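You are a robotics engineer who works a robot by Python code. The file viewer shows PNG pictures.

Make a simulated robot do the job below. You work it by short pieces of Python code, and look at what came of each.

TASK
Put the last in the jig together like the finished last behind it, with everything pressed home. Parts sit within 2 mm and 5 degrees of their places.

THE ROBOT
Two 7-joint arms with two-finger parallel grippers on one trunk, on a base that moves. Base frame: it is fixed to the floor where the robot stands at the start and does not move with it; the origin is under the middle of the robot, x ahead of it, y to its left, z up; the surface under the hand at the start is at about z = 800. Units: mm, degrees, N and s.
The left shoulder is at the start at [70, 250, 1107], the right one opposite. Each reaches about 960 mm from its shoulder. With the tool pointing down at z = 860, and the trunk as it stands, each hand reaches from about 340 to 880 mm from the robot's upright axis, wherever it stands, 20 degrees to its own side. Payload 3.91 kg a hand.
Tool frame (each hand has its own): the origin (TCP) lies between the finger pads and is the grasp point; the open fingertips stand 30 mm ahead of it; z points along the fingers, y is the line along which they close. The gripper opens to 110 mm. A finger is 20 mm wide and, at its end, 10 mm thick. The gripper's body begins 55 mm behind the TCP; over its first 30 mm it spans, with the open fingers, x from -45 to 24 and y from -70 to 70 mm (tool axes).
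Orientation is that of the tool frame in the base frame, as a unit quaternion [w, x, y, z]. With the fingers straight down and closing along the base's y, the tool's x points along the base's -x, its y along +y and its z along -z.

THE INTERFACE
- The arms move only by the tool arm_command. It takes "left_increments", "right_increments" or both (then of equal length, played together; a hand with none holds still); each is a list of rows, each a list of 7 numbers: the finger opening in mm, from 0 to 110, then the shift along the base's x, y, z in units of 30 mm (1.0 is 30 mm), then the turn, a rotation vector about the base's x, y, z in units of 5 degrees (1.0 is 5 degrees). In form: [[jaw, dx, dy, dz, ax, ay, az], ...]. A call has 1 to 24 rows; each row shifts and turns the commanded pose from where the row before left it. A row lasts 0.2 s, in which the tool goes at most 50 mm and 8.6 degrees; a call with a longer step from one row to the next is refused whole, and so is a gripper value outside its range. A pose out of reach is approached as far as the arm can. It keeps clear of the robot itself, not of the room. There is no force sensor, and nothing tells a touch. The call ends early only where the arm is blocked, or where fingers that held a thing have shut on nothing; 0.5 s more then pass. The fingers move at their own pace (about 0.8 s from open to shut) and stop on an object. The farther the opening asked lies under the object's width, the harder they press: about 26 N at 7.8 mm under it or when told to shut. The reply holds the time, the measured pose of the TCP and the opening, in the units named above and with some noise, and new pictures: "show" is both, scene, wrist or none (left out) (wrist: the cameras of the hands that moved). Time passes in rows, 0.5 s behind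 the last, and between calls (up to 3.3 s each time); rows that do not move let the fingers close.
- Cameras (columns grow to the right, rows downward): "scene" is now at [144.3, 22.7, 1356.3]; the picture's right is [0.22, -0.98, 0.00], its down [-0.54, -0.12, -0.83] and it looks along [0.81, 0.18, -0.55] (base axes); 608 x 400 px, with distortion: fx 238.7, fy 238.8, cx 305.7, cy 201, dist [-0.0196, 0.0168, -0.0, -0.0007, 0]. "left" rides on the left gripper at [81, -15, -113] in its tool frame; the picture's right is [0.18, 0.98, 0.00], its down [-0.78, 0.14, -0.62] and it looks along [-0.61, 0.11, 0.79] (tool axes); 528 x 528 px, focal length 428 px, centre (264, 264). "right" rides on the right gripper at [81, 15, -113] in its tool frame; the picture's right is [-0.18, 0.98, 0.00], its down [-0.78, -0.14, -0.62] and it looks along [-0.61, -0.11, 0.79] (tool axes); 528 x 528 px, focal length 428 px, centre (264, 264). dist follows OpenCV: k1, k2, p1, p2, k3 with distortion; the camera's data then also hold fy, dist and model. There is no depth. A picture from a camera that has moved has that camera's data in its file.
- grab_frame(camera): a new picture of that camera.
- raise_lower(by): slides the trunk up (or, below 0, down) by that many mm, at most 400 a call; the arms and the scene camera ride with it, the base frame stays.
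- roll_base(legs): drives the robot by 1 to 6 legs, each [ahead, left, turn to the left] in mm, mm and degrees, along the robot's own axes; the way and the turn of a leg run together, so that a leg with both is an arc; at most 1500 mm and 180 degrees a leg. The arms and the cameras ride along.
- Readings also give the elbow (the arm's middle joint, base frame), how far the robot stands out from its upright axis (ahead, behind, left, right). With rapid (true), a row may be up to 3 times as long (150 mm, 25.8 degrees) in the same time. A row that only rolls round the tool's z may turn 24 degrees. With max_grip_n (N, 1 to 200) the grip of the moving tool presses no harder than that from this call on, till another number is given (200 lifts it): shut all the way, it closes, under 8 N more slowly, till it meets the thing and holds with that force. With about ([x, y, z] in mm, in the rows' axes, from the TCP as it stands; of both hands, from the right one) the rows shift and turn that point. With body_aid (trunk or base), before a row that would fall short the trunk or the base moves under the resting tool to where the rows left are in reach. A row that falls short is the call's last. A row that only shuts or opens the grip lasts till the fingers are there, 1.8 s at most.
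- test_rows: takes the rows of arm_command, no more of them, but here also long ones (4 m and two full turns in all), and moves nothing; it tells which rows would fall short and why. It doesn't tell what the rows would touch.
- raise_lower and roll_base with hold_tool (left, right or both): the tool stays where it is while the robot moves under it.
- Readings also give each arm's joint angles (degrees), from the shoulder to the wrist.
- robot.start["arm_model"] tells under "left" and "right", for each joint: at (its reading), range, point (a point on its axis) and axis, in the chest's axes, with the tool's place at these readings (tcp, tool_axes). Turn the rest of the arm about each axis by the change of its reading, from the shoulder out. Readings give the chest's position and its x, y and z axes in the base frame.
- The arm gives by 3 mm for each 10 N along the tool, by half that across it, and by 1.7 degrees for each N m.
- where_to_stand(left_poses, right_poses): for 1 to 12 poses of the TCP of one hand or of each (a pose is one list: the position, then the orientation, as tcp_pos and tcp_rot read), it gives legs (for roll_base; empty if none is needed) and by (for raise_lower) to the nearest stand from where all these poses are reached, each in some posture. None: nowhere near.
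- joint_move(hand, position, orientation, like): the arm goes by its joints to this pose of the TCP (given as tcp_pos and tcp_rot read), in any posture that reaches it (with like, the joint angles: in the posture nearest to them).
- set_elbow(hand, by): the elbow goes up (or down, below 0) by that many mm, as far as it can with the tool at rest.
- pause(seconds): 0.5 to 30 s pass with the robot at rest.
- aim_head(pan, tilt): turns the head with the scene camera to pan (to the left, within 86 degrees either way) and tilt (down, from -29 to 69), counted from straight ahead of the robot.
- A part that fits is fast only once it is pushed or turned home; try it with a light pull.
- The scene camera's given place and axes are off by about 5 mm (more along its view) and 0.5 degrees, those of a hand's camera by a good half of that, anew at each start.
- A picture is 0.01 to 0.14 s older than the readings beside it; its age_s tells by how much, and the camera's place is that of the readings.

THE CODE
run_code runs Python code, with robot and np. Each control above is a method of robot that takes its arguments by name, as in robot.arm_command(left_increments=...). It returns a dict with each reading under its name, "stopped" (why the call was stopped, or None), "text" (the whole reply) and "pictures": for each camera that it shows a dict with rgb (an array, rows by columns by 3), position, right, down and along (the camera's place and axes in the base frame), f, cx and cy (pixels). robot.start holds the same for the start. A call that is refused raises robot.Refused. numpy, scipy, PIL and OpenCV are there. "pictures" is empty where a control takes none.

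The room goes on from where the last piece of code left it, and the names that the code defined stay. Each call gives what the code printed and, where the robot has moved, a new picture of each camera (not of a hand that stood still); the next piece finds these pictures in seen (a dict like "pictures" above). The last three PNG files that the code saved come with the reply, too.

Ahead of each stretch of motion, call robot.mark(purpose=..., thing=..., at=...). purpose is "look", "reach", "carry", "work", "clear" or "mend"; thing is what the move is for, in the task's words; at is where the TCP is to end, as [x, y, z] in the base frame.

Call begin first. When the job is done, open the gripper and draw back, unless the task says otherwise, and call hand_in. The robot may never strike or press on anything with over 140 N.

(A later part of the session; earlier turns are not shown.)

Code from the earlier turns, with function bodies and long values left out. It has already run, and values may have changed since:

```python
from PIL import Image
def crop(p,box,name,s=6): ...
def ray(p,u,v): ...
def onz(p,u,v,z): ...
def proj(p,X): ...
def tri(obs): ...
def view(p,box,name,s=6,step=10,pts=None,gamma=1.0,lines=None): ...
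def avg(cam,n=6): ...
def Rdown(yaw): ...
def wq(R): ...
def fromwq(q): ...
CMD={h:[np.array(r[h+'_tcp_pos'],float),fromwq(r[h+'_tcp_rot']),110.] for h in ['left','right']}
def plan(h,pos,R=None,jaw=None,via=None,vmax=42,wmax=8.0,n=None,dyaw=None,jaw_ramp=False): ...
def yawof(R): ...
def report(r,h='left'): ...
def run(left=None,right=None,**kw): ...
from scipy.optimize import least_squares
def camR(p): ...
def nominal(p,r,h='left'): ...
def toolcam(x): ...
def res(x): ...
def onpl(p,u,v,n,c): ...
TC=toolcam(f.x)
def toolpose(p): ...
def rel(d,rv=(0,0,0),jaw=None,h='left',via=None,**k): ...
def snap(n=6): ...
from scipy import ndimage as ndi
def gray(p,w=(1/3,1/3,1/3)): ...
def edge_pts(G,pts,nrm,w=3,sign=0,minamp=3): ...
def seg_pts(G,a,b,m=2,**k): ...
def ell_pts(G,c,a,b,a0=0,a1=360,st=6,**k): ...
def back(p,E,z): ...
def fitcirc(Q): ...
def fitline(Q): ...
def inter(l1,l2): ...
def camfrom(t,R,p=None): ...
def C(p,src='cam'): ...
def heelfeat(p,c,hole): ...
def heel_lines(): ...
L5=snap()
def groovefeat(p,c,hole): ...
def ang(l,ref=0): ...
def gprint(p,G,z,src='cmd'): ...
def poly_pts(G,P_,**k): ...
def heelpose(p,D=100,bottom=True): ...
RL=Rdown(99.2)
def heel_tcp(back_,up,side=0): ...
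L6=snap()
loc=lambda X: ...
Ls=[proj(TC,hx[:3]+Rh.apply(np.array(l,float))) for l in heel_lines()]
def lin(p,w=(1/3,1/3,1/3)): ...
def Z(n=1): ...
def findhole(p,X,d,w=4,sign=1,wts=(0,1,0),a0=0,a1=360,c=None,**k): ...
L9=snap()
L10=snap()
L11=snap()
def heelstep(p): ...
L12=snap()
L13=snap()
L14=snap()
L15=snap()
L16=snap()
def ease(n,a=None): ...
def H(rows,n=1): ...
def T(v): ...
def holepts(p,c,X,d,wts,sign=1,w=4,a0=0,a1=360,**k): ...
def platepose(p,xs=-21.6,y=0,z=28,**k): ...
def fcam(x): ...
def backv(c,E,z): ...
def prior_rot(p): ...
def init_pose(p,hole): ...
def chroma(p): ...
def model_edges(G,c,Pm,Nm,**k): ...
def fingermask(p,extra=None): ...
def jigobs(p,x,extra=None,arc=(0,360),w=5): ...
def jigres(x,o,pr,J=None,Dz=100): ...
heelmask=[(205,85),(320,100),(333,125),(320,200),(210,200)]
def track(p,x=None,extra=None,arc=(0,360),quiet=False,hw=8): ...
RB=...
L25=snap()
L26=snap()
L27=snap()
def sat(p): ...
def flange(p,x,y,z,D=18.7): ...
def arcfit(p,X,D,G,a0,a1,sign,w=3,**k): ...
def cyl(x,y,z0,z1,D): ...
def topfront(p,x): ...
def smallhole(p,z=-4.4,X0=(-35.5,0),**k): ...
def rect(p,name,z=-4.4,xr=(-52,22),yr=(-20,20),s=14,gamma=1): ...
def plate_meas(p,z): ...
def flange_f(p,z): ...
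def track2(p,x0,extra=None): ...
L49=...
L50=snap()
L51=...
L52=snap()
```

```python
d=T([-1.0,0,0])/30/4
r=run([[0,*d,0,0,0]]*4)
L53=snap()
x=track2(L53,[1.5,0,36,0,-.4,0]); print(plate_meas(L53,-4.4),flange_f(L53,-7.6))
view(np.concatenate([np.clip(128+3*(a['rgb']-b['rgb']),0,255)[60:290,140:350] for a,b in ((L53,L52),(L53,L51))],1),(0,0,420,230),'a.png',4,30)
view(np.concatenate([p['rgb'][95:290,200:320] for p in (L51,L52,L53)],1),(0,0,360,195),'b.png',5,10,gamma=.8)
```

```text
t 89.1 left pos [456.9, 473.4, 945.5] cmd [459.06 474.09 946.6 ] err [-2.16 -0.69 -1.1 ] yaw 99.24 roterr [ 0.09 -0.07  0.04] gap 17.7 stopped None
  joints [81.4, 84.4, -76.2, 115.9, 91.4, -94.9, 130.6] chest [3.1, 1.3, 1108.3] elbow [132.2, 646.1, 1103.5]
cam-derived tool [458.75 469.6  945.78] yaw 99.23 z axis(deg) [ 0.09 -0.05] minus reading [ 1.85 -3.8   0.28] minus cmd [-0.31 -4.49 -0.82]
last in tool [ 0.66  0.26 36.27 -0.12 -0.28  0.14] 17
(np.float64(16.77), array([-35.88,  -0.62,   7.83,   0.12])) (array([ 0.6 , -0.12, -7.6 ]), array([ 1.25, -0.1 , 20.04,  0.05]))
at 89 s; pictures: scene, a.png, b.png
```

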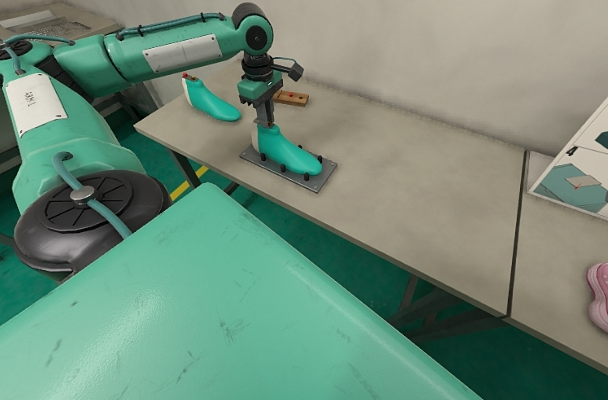

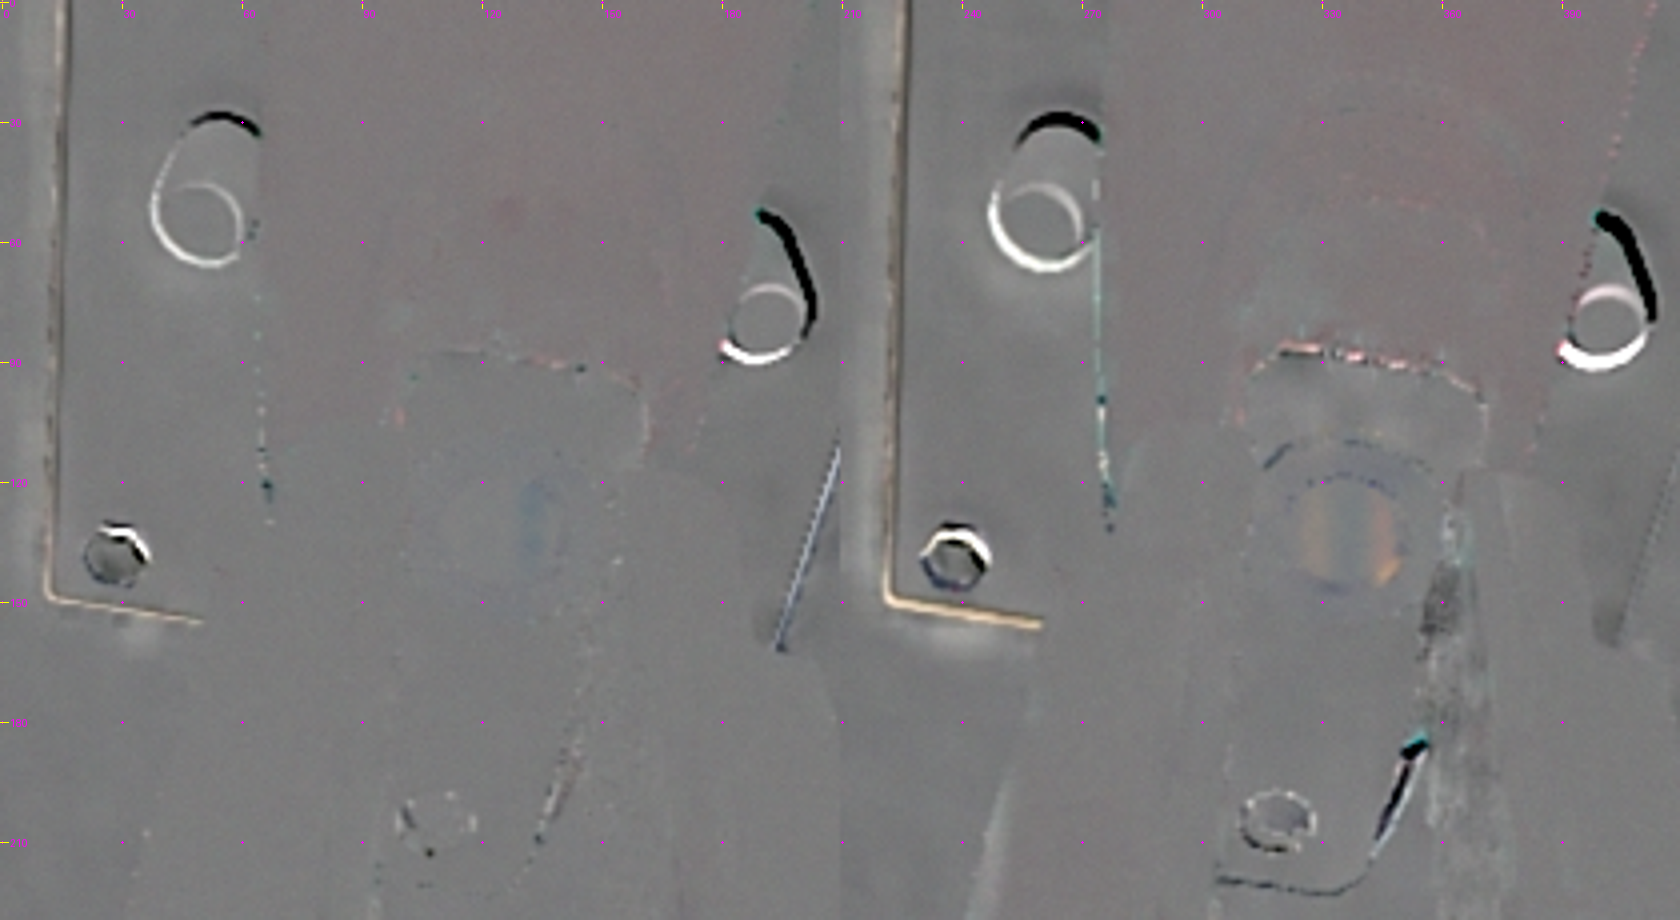

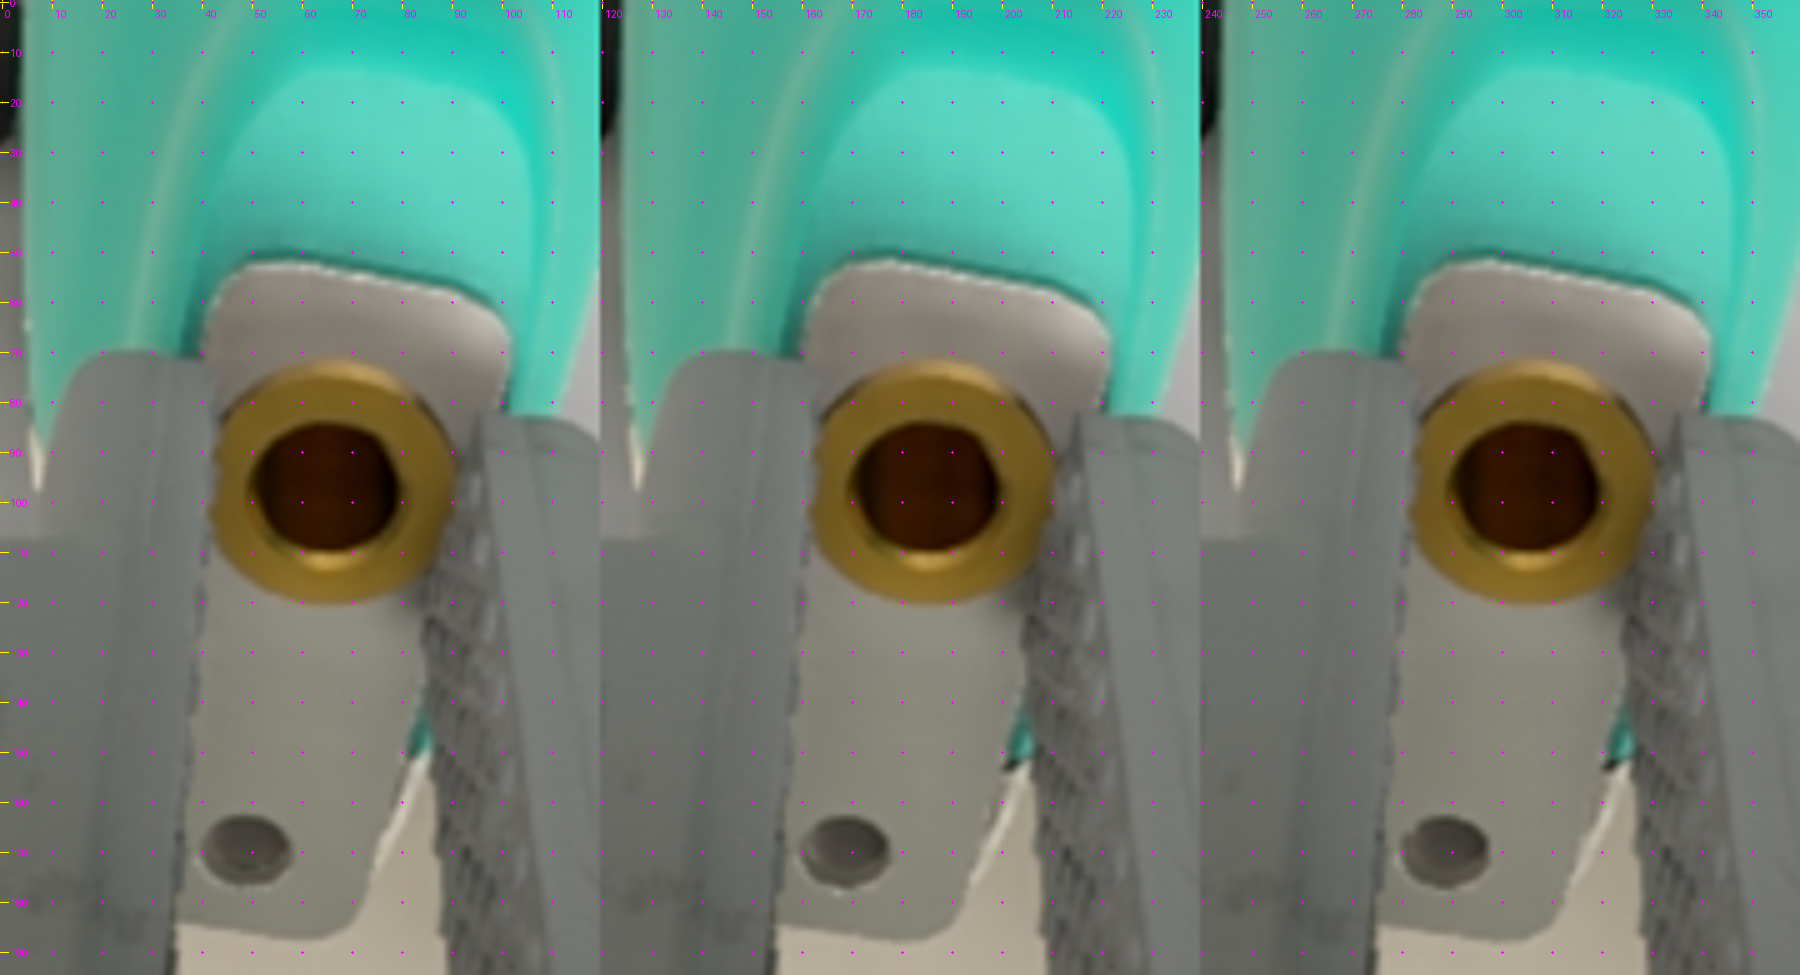

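```python
for p in (L9,L10,L11,L12,L13,L14,L15): track(p,np.r_[39.3,0,{id(L9):27,id(L11):17}.get(id(p),12.8),0,-.2,.4],extra=heelmask,hw=5)
def hue(p):
    a=np.asarray(p['rgb'],float)+3; return 300*a[...,0]/a[...,1]
# outline of the forepart's top from pictures that show the hole
def outline(p,OM,ON,w=3,sel=None):
    c=fcam(p['x']); out=[]
    G=ndi.gaussian_filter(hue(p),0.3)
    E=model_edges(G,c,OM if sel is None else OM[sel],ON if sel is None else ON[sel],w=w,sign=-1,minamp=1)
    return E
t=np.radians(np.arange(-90,91,3.)); e=2/3.2
OM=np.c_[3+26.35*np.abs(np.cos(t))**e,12.8*np.sign(t)*np.abs(np.sin(t))**e,0*t]
s=np.r_[0,np.cumsum(np.linalg.norm(np.diff(OM,axis=0),axis=1))]; ss=np.arange(0,s[-1],.6); OM=np.c_[np.interp(ss,s,OM[:,0]),np.interp(ss,s,OM[:,1]),0*ss]
g=np.gradient(OM,axis=0); ON=np.c_[g[:,1],-g[:,0],0*ss]; ON/=np.linalg.norm(ON,axis=1)[:,None]
def symoff(p,x0=17,x1=25):
    Q=backv(fcam(p['x']),outline(p,OM,ON,w=4),0); Q=Q[(Q[:,0]>x0)&(Q[:,0]<x1)]
    A=np.c_[np.ones(len(Q)),np.sign(Q[:,1])[:,None]*np.vander(Q[:,0]-21,3)]
    f_=least_squares(lambda c:A@c-Q[:,1],np.linalg.lstsq(A,Q[:,1],rcond=None)[0],loss='soft_l1',f_scale=.1); return f_.x[0],f_.x[3],len(Q),f_.fun.std()
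for nm in ['L9','L10','L11','L12','L13','L14','L15']:
    p=globals()[nm]; c=fcam(p['x'])
    hs=holepts(p,c,[-36.3,0,12.8-p['x'][2] if nm in('L9','L11') else 0],7.4,(1/3,1/3,1/3))[0]
    print(nm,np.array(symoff(p)),'heel hole',hs)
for nm in ['L37','L38','L39','L40','L41','L44','L45','L48','L49','L50','L51','L52','L53']:
    p=globals()[nm]; so=symoff(p); zf={'L37':27,'L38':27,'L39':27,'L40':27,'L41':37.5,'L44':26.3}.get(nm,28.2)-p['x'][2]
    fl=flange_f(p,zf)[0]; sh=smallhole(p,-4)
    print(nm,np.array(so),'flange',fl-[0,so[0],0],'small hole',sh[:2]-[0,so[0]])
Image.fromarray(np.concatenate([rect(p,None,0,xr=(-45,-12),yr=(-16,16),s=19) for p in (L10,L13,L12)],1)).save('a.png')
```

```text
last in tool [39.04  0.59 27.03 -0.18  0.01  0.37] rot-prior [-0.07  0.1   0.05] [54, 63, 5, 90] 0.22
last in tool [38.56  0.05 13.27 -0.48 -0.01  0.42] rot-prior [-0.22  0.2   0.01] [56, 62, 3, 90] 0.25
last in tool [38.75  0.65 17.25 -0.35 -0.05  0.43] rot-prior [-0.22  0.07  0.08] [55, 63, 3, 90] 0.26
last in tool [39.33 -0.44 12.9   0.01 -0.01  0.38] rot-prior [ 0.24  0.15 -0.06] [55, 60, 4, 90] 0.27
last in tool [38.9  -0.32 12.83  0.   -0.35  0.41] rot-prior [ 0.37 -0.    0.  ] [56, 61, 4, 90] 0.3
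last in tool [39.58 -0.14 13.01  0.11 -0.32  0.37] rot-prior [ 0.28 -0.13 -0.04] [55, 61, 4, 90] 0.3
last in tool [39.44 -0.25 12.85 -0.   -0.14  0.42] rot-prior [ 0.32 -0.06  0.08] [55, 60, 4, 90] 0.29
L9 [-0.06 10.96 23.    0.02] heel hole [-36.5   -0.35   7.37   0.03]
L10 [-0.03 11.03 27.    0.03] heel hole [-36.19   0.24   7.42   0.04]
L11 [-0.04 11.05 25.    0.03] heel hole [-36.08  -0.39   7.39   0.04]
L12 [-0.1  10.97 25.    0.03] heel hole [-36.8    0.66   7.4    0.04]
L13 [-0.14 10.97 26.    0.03] heel hole [-35.93   0.52   7.41   0.04]
L14 [-0.13 11.   25.    0.03] heel hole [-36.85   0.34   7.41   0.04]
L15 [-0.15 10.98 25.    0.03] heel hole [-36.69   0.47   7.41   0.04]
L37 [ 0.05 10.98 28.    0.1 ] flange [  0.21  -0.45 -30.12] small hole [-35.61  -0.1 ]
L38 [ 0.52 10.97 26.    0.08] flange [ 0.37  0.05 -7.81] small hole [-35.67  -0.02]
L39 [ 0.38 10.98 27.    0.12] flange [ 0.65 -0.01 -7.7 ] small hole [-35.66   0.03]
L40 [-0.06 10.99 28.    0.11] flange [ 0.47 -0.42 -9.64] small hole [-35.73  -0.18]
L41 [-0.08 11.01 28.    0.14] flange [-0.43 -0.11 -6.87] small hole [-35.79  -0.23]
L44 [-0.21 10.9  28.    0.13] flange [ 0.66 -0.05 -6.89] small hole [-35.24   0.16]
L45 [-0.57 11.03 29.    0.11] flange [ 0.87 -0.1  -8.75] small hole [-35.22  -0.37]
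L48 [ 0.24 11.05 28.    0.08] flange [  0.1   -0.31 -10.1 ] small hole [-35.66  -0.31]
L49 [ 0.09 11.01 28.    0.13] flange [ 0.54  0.18 -6.76] small hole [-35.36  -0.18]
L50 [-0.09 11.   28.    0.1 ] flange [ 0.51  0.17 -6.74] small hole [-35.32  -0.27]
L51 [ 0.28 11.01 28.    0.12] flange [ 0.52  0.19 -6.8 ] small hole [-35.39  -0.25]
L52 [ 0.05 11.08 28.    0.09] flange [ 0.85  0.07 -7.96] small hole [-36.14  -0.34]
L53 [-0.2  11.08 28.    0.08] flange [ 0.88  0.04 -8.07] small hole [-36.19  -0.38]
at 89 s; pictures: a.png
```

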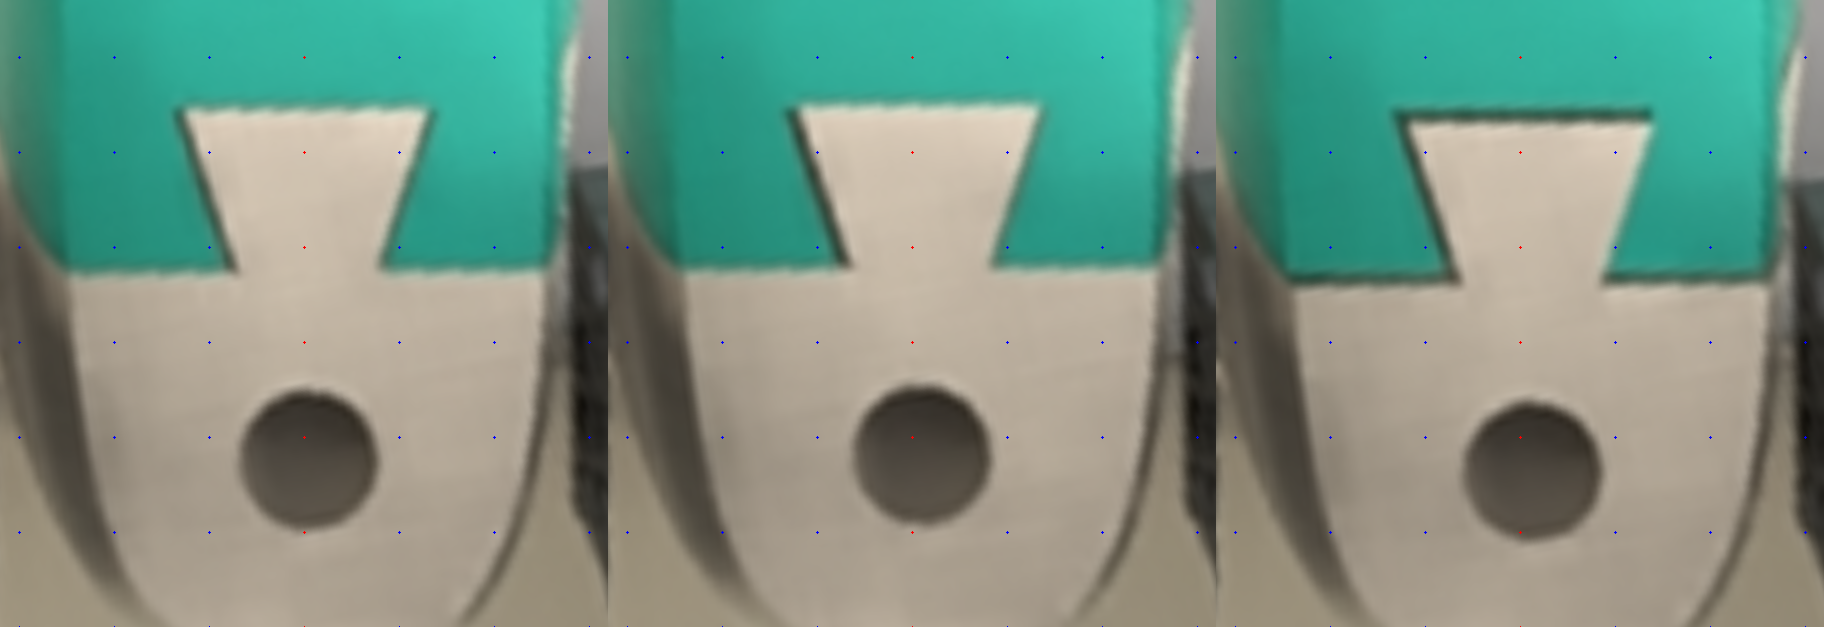

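```python
def platesides(p,z=-3.5,xs=(4,11)):
    c=fcam(p['x']); X=np.arange(*xs,.4); out=[]
    for s in (-1,1):
        E=model_edges(hue(p),c,np.c_[X,0*X+s*11,0*X+z],np.tile([0,s,0],(len(X),1)),w=4,sign=-1,minamp=1)
        out.append(np.median(backv(c,E,z)[:,1]))
    return np.array([np.mean(out),out[1]-out[0]])
for nm in ['L24','L25','L26','L27','L32','L33','L34','L35','L36','L37','L41','L46','L47']:
    p=globals()[nm]; 
    import io,contextlib
    with contextlib.redirect_stdout(io.StringIO()): track2(p,p['x'])
    so=symoff(p); pm=plate_meas(p,-3.5)
    print(nm,p['x'][:3],'sym %.2f'%so[0],'plate centre/width',platesides(p)-[so[0],0],'front',pm[0],'small',pm[1][:2]-[0,so[0]])
Image.fromarray(np.concatenate([rect(p,None,-3.5,xr=(-12,20),yr=(-16,16),s=19,gamma=.7) for p in (L25,L26,L27)],1)).save('a.png')
```

```text
L24 [15.46 -1.04 32.72] sym 0.40 plate centre/width [ 0.56 22.07] front nan small [-39.04   0.77]
L25 [14.28 -0.95 32.16] sym 0.41 plate centre/width [ 0.64 22.52] front nan small [-37.63   0.64]
L26 [13.6  -0.56 32.02] sym 0.52 plate centre/width [ 0.13 22.59] front 15.39 small [-36.83   0.12]
L27 [12.22 -0.43 59.44] sym 0.24 plate centre/width [ 0.16 22.52] front 15.55 small [-36.58   0.24]
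L32 [-1.14 -1.4  83.08] sym 0.20 plate centre/width [ 0.09 22.71] front 15.58 small [-36.35   0.39]
L33 [ 1.41  0.12 67.11] sym 0.21 plate centre/width [ 0.05 22.73] front 15.46 small [-36.71   0.16]
L34 [ 0.73 -0.44 66.29] sym 0.12 plate centre/width [-0.12 22.72] front 15.25 small [-36.97   0.19]
L35 [-1.06 -0.29 62.54] sym 0.20 plate centre/width [-0.07 22.77] front 16.73 small [-35.6    0.23]
L36 [ 0.08  0.15 62.61] sym 0.14 plate centre/width [-0.39 22.71] front 16.13 small [-36.09   0.13]
L37 [-0.02  0.28 57.13] sym 0.05 plate centre/width [-0.33 22.64] front 16.31 small [-35.93  -0.05]
L41 [-1.96  0.29 44.37] sym -0.08 plate centre/width [-0.38 22.56] front 16.16 small [-36.16  -0.19]
L46 [ 0.33  0.44 69.66] sym -0.28 plate centre/width [ 0.47 22.64] front 16.88 small [-35.41  -0.26]
L47 [ 0.73 -1.12 60.24] sym 0.44 plate centre/width [ 0.85 22.57] front 16.44 small [-35.7   -0.27]
at 89 s; pictures: a.png
```

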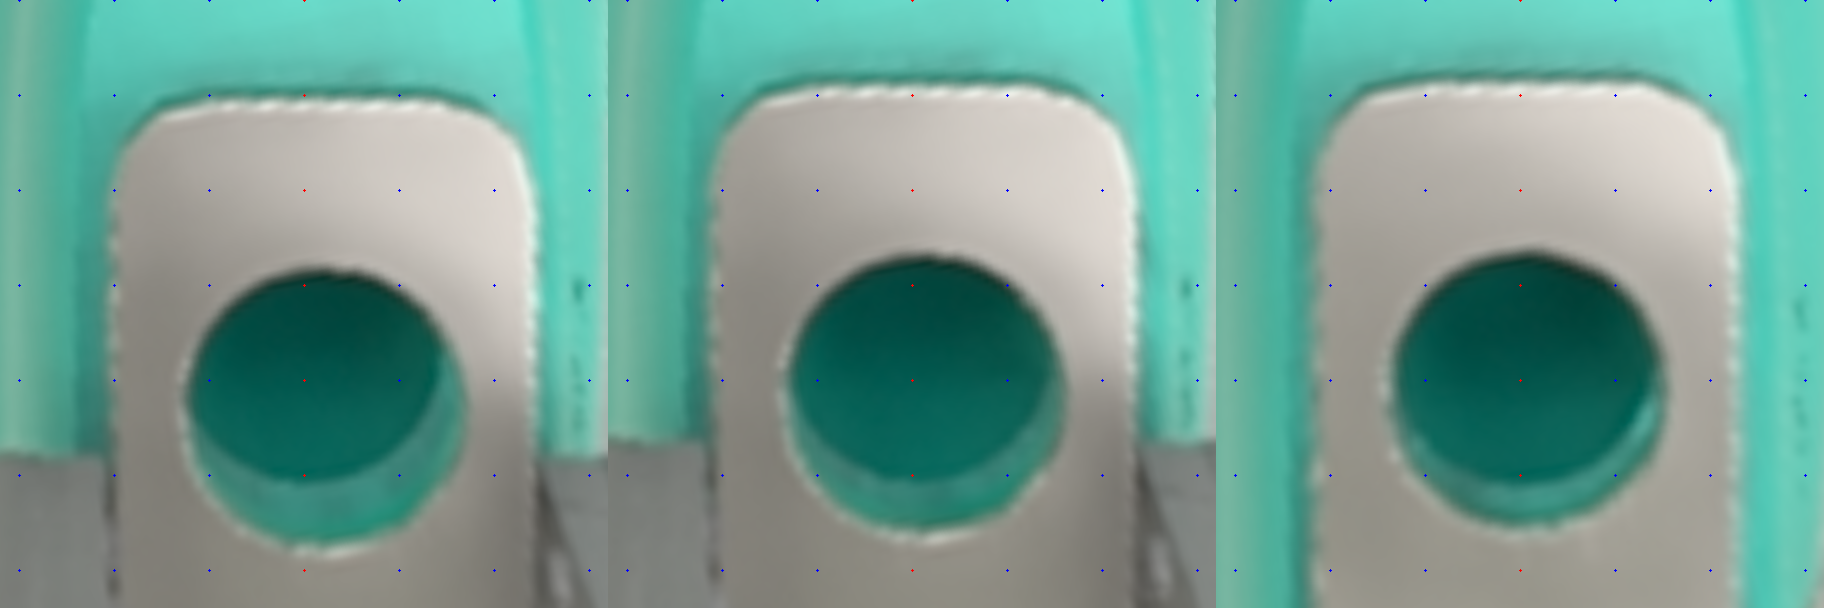

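```python
robot.mark(purpose="mend",thing="plate of the last, to free the heel",at=[459.2,473.3,942])
rows=H(rel(T([0.7,0,2.6]),n=3))+[[28,0,0,0,0,0,0]]+H(rel(T([0,0,2.3]),jaw=28,n=2))
r=run(rows)
L54=snap()
x=track2(L54,[1,0,33,0,-.4,0]); print(plate_meas(L54,-4.4),flange_f(L54,-7.6),symoff(L54))
view(L54,(200,95,330,295),'a.png',5,10,gamma=.8)
```

```text
t 91.0 left pos [456.8, 471.0, 943.5] cmd [459.17 473.4  941.7 ] err [-2.37 -2.4   1.8 ] yaw 99.24 roterr [-0.07 -0.09  0.04] gap 27.5 stopped None
  joints [81.1, 84.3, -76.3, 115.8, 91.3, -94.6, 130.7] chest [2.7, 1.0, 1108.3] elbow [128.6, 641.8, 1104.1]
cam-derived tool [458.77 468.76 943.01] yaw 99.23 z axis(deg) [ 0.1  -0.01] minus reading [ 1.97 -2.24 -0.49] minus cmd [-0.4  -4.64  1.31]
last in tool [ 0.78  0.11 34.13 -0.12 -0.38  0.21] 17
(np.float64(17.09), array([-34.85,  -0.37,   7.82,   0.07])) (array([ 1.09, -0.01, -7.6 ]), array([ 1.07, -0.01, 18.86,  0.03])) (np.float64(0.05564659047017942), np.float64(11.001993268002737), 28, np.float64(0.13671362776021898))
at 91 s; pictures: scene, left, a.png
```

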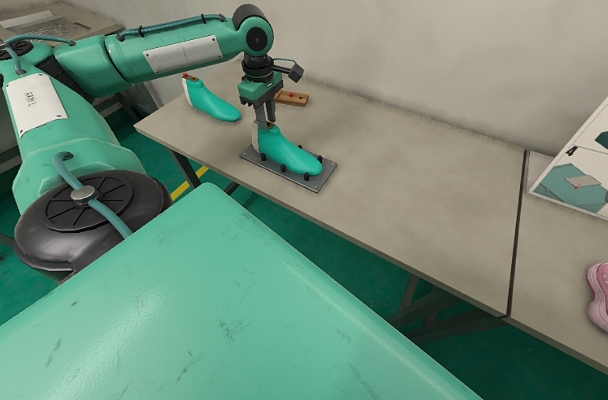

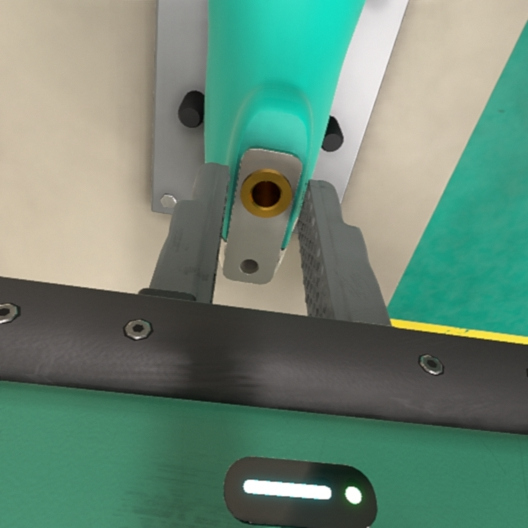

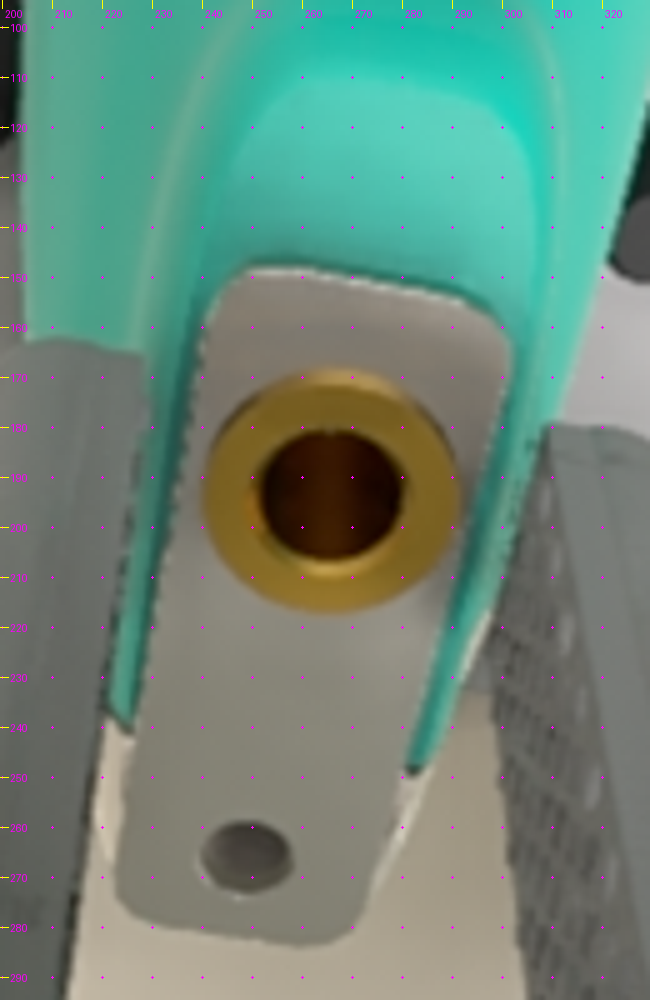

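```python
r=run(H(rel(T([0.6,0,1.5]),n=2))+[[13,0,0,0,0,0,0]],max_grip_n=9)
L55=snap()
x=track2(L55,[0.2,0,33,0,-.4,0]); print(plate_meas(L55,-4.4),flange_f(L55,-7.6),symoff(L55))
if r['left_finger_gap']>20.3:
    r=run(H([[13,0,0,0,0,0,-0.3]]*3))
    L56=snap()
    x=track2(L56,[0.2,0,33,0,-.4,-4.3]); print(symoff(L56))
    view(np.concatenate([p['rgb'][0:295,150:400] for p in (L55,L56)],1),(0,0,500,295),'a.png',3,50,gamma=.8)
```

```text
t 92.7 left pos [455.7, 470.9, 941.4] cmd [459.27 472.81 940.2 ] err [-3.57 -1.91  1.2 ] yaw 99.17 roterr [-0.17  0.15 -0.03] gap 21.5 stopped None
  joints [80.8, 84.2, -76.3, 115.8, 91.3, -94.4, 130.7] chest [2.8, 1.0, 1108.3] elbow [128.6, 641.8, 1104.1]
cam-derived tool [459.83 468.06 941.32] yaw 99.26 z axis(deg) [-0.15 -0.26] minus reading [ 4.13 -2.84 -0.08] minus cmd [ 0.56 -4.75  1.12]
last in tool [ 0.36  0.54 32.21  0.15 -0.46  0.14] 17
(np.float64(16.89), array([-35.04,  -0.48,   7.81,   0.07])) (array([ 1.09, -0.56, -7.6 ]), array([ 1.19, -0.56, 19.06,  0.04])) (np.float64(-0.40765434948241264), np.float64(10.934301312973638), 28, np.float64(0.11608336963991667))
t 93.5 left pos [455.2, 470.7, 941.4] cmd [459.27 472.81 940.2 ] err [-4.07 -2.11  1.2 ] yaw 94.94 roterr [-0.17  0.16  0.24] gap 21.5 stopped None
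  joints [80.6, 84.3, -76.1, 115.9, 91.2, -94.5, 126.6] chest [2.8, 1.1, 1108.3] elbow [128.6, 641.8, 1104.1]
cam-derived tool [457.98 467.29 940.48] yaw 95.10 z axis(deg) [-0.14 -0.27] minus reading [ 2.78 -3.41 -0.92] minus cmd [-1.28 -5.53  0.28]
last in tool [ 0.22 -0.07 32.12  0.14 -0.47 -3.74] 17
(np.float64(-0.08559420355270878), np.float64(10.858302502138713), 28, np.float64(0.19179368639610236))
at 94 s; pictures: scene, left, a.png
```

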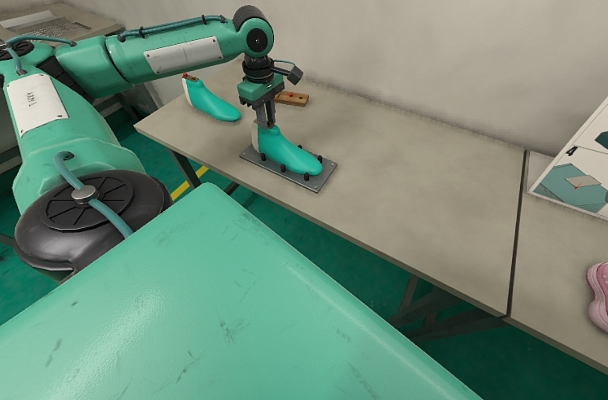

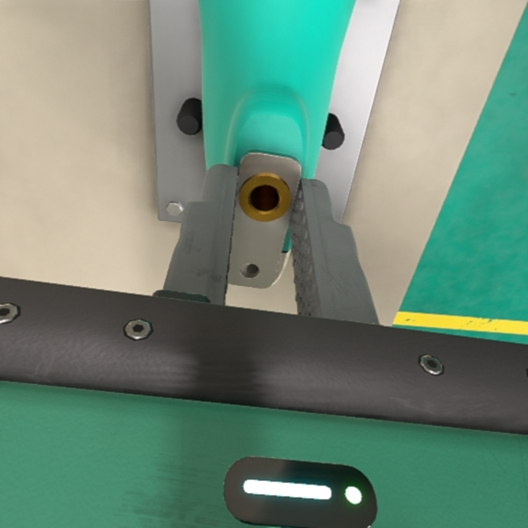

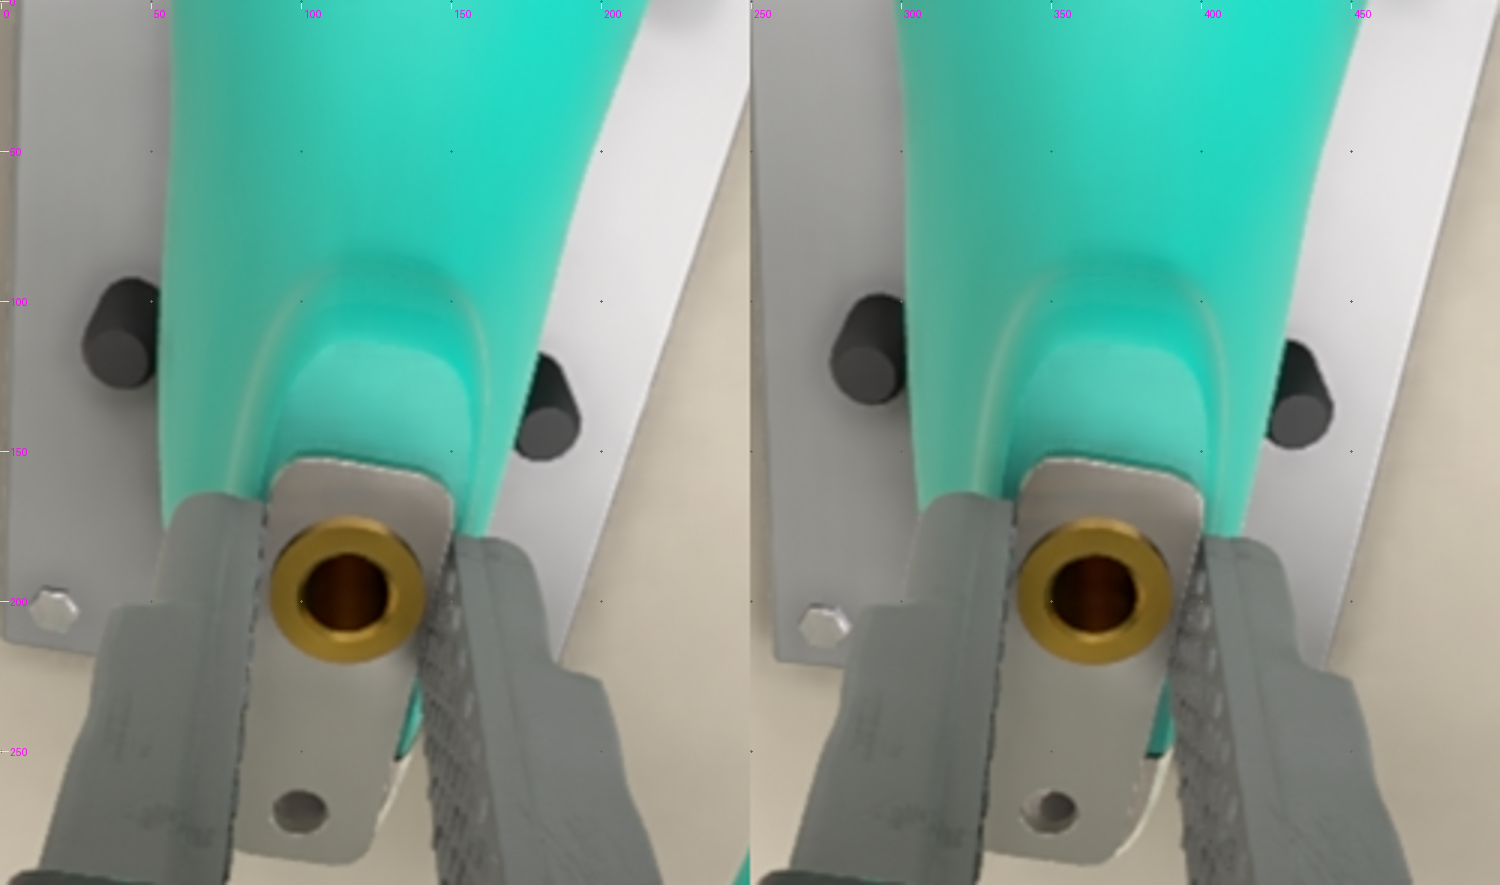

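```python
r=run(H(rel([0,0,0.3],[0,0,-80],wmax=7)))
L57=snap()
view(L57,(100,60,440,300),'a.png',4,50,gamma=.8)
```

```text
t 96.8 left pos [458.5, 469.5, 941.8] cmd [459.27 472.81 940.5 ] err [-0.77 -3.31  1.3 ] yaw 14.70 roterr [-0.23 -0.03  0.  ] gap 21.5 stopped None
  joints [84.9, 84.2, -80.4, 115.7, 91.6, -94.1, 46.2] chest [3.0, 1.7, 1104.8] elbow [132.5, 646.9, 1101.1]
cam-derived tool [456.28 468.47 941.06] yaw 14.53 z axis(deg) [ 0.04 -0.29] minus reading [-2.22 -1.03 -0.74] minus cmd [-2.98 -4.34  0.56]
at 97 s; pictures: scene, left, a.png
```

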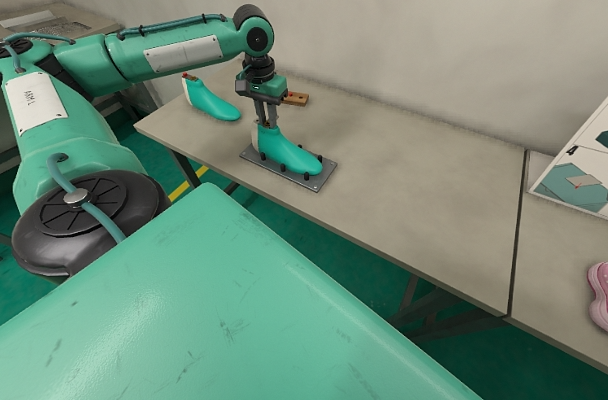

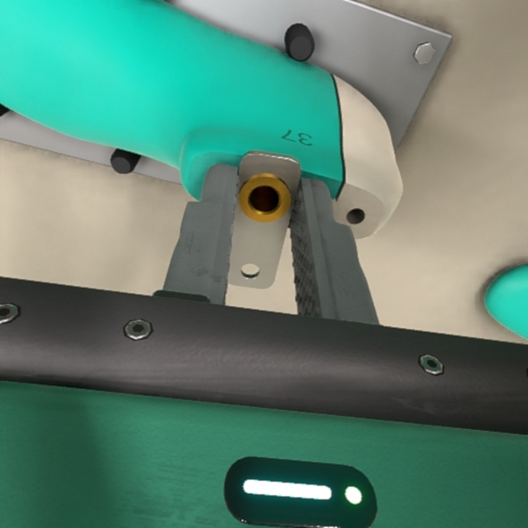

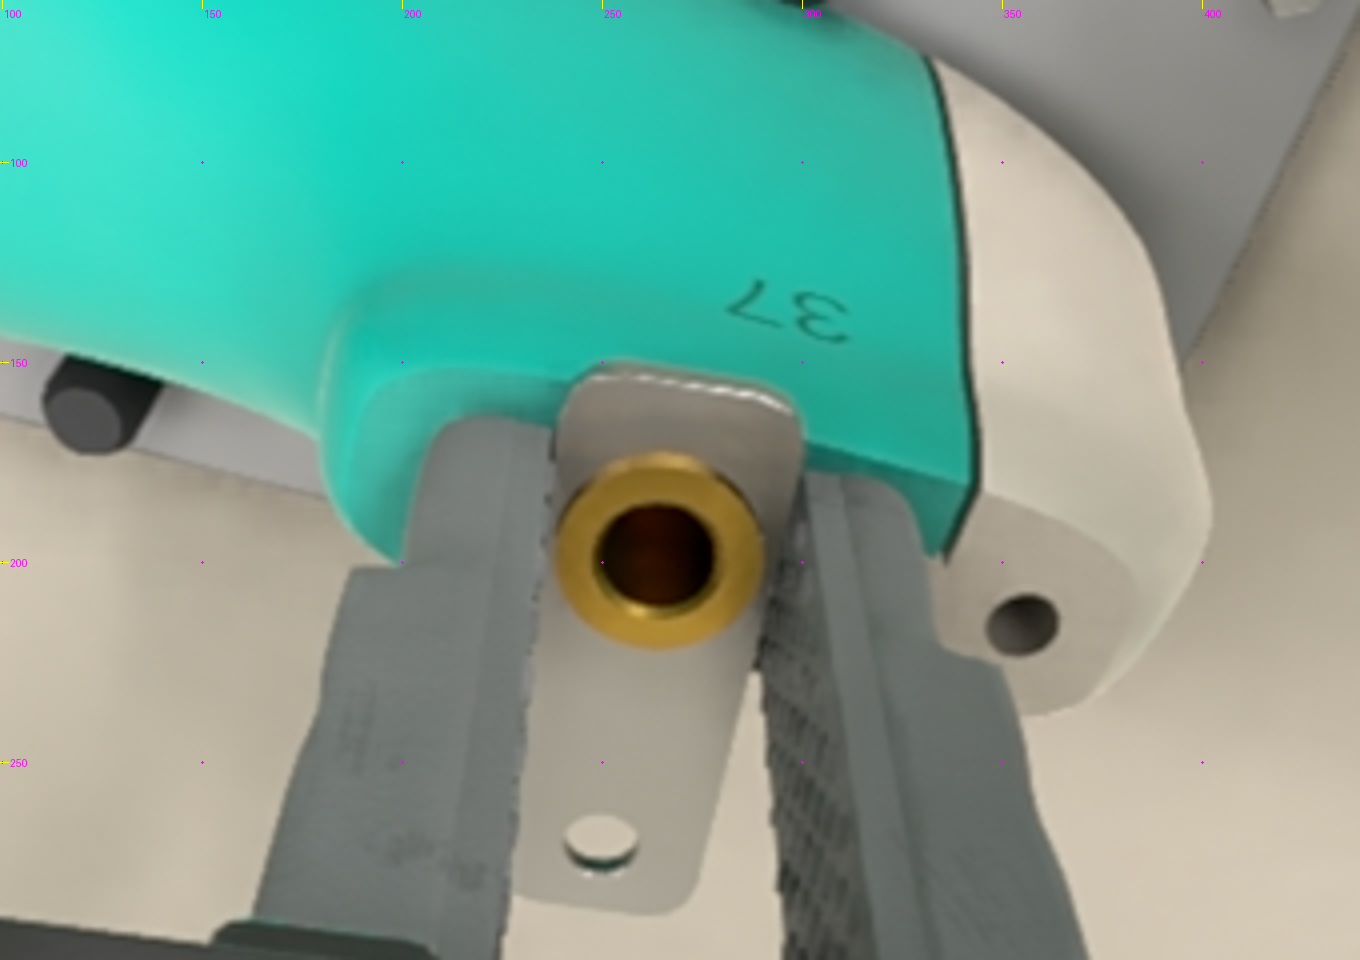

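```python
PSW=CMD['left'][0].copy(); RSW=CMD['left'][1]
robot.mark(purpose="mend",thing="heel of the last",at=[453,510.5,921])
rows=[[30,0,0,0,0,0,0]]
up=rel([0,0,12],jaw=30,n=2); CMD['left'][0]=CMD['left'][0]+[0,0,12]
go=plan('left',[453,510.5,946],R=RL,via=[[458,480,965],[453,510.5,962]],jaw=50); CMD['left'][0]=CMD['left'][0]-[0,0,12]
r=run(H(rows+up+go),max_grip_n=200)
L58=snap()
view(L58,(130,20,380,250),'a.png',4,20,gamma=.8)
```

```text
t 100.8 left pos [449.9, 507.9, 945.8] cmd [453.  510.5 946. ] err [-3.1 -2.6 -0.2] yaw 99.24 roterr [-0.4  -0.11  0.04] gap 50.8 stopped None
  joints [81.4, 87.7, -76.2, 113.2, 91.8, -94.6, 124.7] chest [3.1, 2.0, 1104.8] elbow [104.8, 648.9, 1106.1]
cam-derived tool [451.54 505.31 944.88] yaw 99.16 z axis(deg) [-0.06 -0.26] minus reading [ 1.64 -2.59 -0.92] minus cmd [-1.46 -5.19 -1.12]
at 101 s; pictures: scene, left, a.png
```

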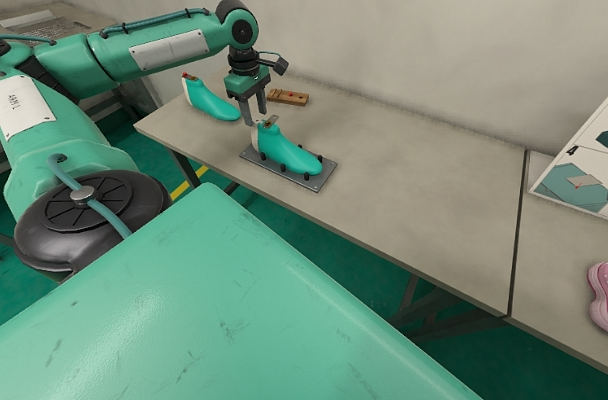

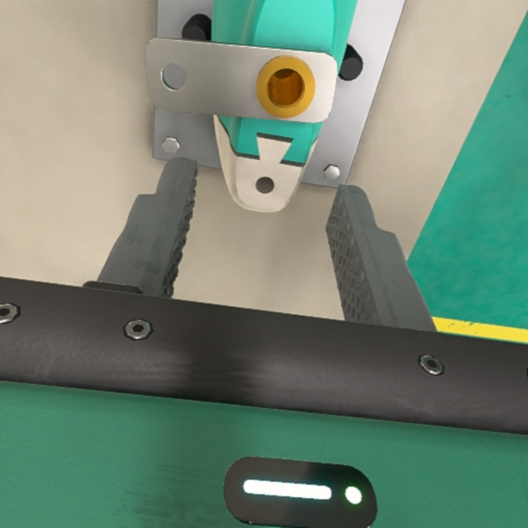

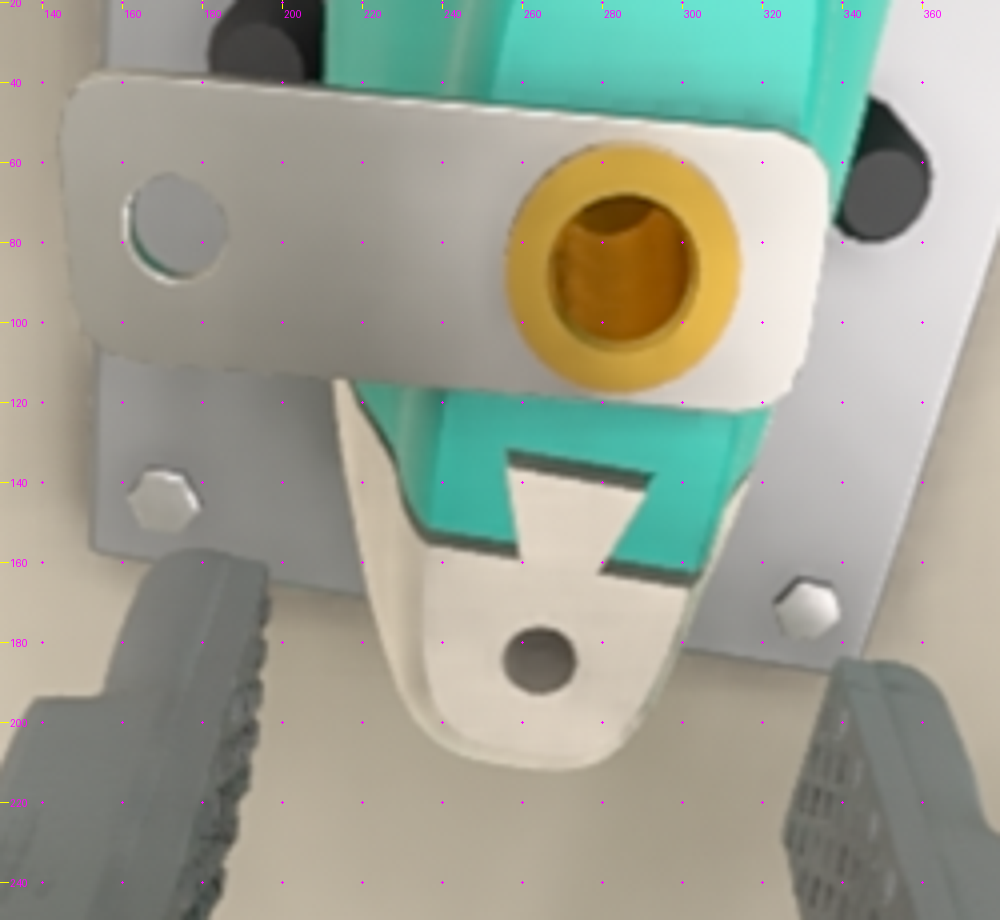

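```python
platemask=[(140,30),(340,45),(340,130),(140,120)]
def track3(p,x0,extra=None):
    x=np.array(x0,float); pr=prior_rot(p)+RB; ys=np.arange(-5,5.1,.5)
    for w in (7,4,3):
        o=jigobs(p,x,extra,None,w); o['b']=np.zeros((0,2))
        E=model_edges(lin(p,(-1,1,0)),fcam(x),np.c_[0*ys-17.9,ys,0*ys],np.tile([1,0,0],(len(ys),1)),w=w+1,sign=1,minamp=1)
        x=least_squares(lambda x:np.r_[jigres(x,o,pr),(backv(fcam(x),E,0)[:,0]+GB)/.3],x,loss='soft_l1',f_scale=.5).x
    p['x']=x; print('last in tool',x,len(E)); return x
ys=np.arange(-5,5.1,.5)
print([np.median(backv(fcam(p['x']),model_edges(lin(p,(-1,1,0)),fcam(p['x']),np.c_[0*ys-17.9,ys,0*ys],np.tile([1,0,0],(len(ys),1)),w=4,sign=1,minamp=1),0)[:,0]) for p in (L5,L6,L12,L14,L16)])
GB=17.75
x=track3(L58,[38,0,37,0,-.4,0],platemask)
print('heel hole in tool',holepts(L58,TC,[0.5,0,x[2]],7.4,(1/3,1/3,1/3),w=6)[0])
c=fcam(x)
for z in (-6,-7,-8):
    t=np.radians(np.arange(60,301,4)); U=np.c_[np.cos(t),np.sin(t),0*t]
    print(z,fitcirc(backv(c,model_edges(lin(L58,(0,0,1)),c,U*9.45+[0,0,z],U,w=4,sign=1),z)),flange_f(L54,z)[1])
```

```text
[np.float64(-17.654882728571096), np.float64(-17.646572063678562), np.float64(-17.675524537033652), np.float64(-17.65922207829449), np.float64(-17.620723297216003)]
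last in tool [38.74 -0.31 37.24 -0.01 -0.59  0.08] 21
heel hole in tool [ 0.59 -0.06  7.38  0.04]
-6 [ 0.04  0.03 19.3   0.07] [ 0.21  0.16 19.07  0.03]
-7 [ 0.3  -0.06 19.17  0.07] [ 0.75  0.06 18.94  0.03]
-8 [ 0.56 -0.16 19.03  0.07] [ 1.28 -0.05 18.8   0.03]
at 101 s; pictures: none, as the robot has not moved
```

```python
r=run(H(rel(T([-1.5,0,24.4]),jaw=46,via=[T([-1.5,0,6])],vmax=9)))
L59=snap()
x=track3(L59,[40.3,0,13,0,-.4,0],[(110,40),(350,55),(350,160),(110,145)])
h=holepts(L59,TC,[2.2,0,x[2]],7.4,(1/3,1/3,1/3),w=6)[0]; print('heel hole in tool',h)
if 1.2<h[0]<4.5 and abs(h[1])<1.5:
    r=run([[20,0,0,0,0,0,0]])
    L60=snap()
    x=track3(L60,x,[(110,40),(350,55),(350,160),(110,145)]); print(holepts(L60,TC,[2.2,0,x[2]],7.4,(1/3,1/3,1/3),w=6)[0])
    view(L60,(190,70,350,250),'a.png',6,10,lines=Ls[:1]+Ls[3:])
```

```text
t 101.9 left pos [451.1, 510.6, 921.3] cmd [452.76 511.98 921.6 ] err [-1.66 -1.38 -0.3 ] yaw 99.17 roterr [-0.41  0.05 -0.03] gap 45.6 stopped None
  joints [79.0, 88.0, -77.6, 113.2, 90.4, -91.3, 124.3] chest [3.1, 2.1, 1104.8] elbow [108.1, 649.8, 1102.8]
cam-derived tool [452.93 506.7  922.02] yaw 99.18 z axis(deg) [ 0.05 -0.26] minus reading [ 1.83 -3.9   0.72] minus cmd [ 0.17 -5.28  0.42]
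last in tool [40.52 -0.48 14.11  0.02 -0.57 -0.07] 21
heel hole in tool [ 2.26 -0.07  7.46  0.03]
t 102.5 left pos [451.3, 510.7, 921.3] cmd [452.76 511.98 921.6 ] err [-1.46 -1.28 -0.3 ] yaw 99.17 roterr [-0.41  0.05 -0.03] gap 33.4 stopped None
  joints [79.0, 88.0, -77.6, 113.1, 90.4, -91.2, 124.2] chest [3.0, 2.0, 1104.8] elbow [108.1, 649.8, 1102.8]
cam-derived tool [453.05 506.81 922.06] yaw 99.18 z axis(deg) [ 0.06 -0.3 ] minus reading [ 1.75 -3.89  0.76] minus cmd [ 0.29 -5.17  0.46]
last in tool [40.83 -0.31 13.39  0.01 -0.59 -0.09] 21
[2.61 0.12 7.44 0.03]
at 103 s; pictures: scene, left, a.png
```

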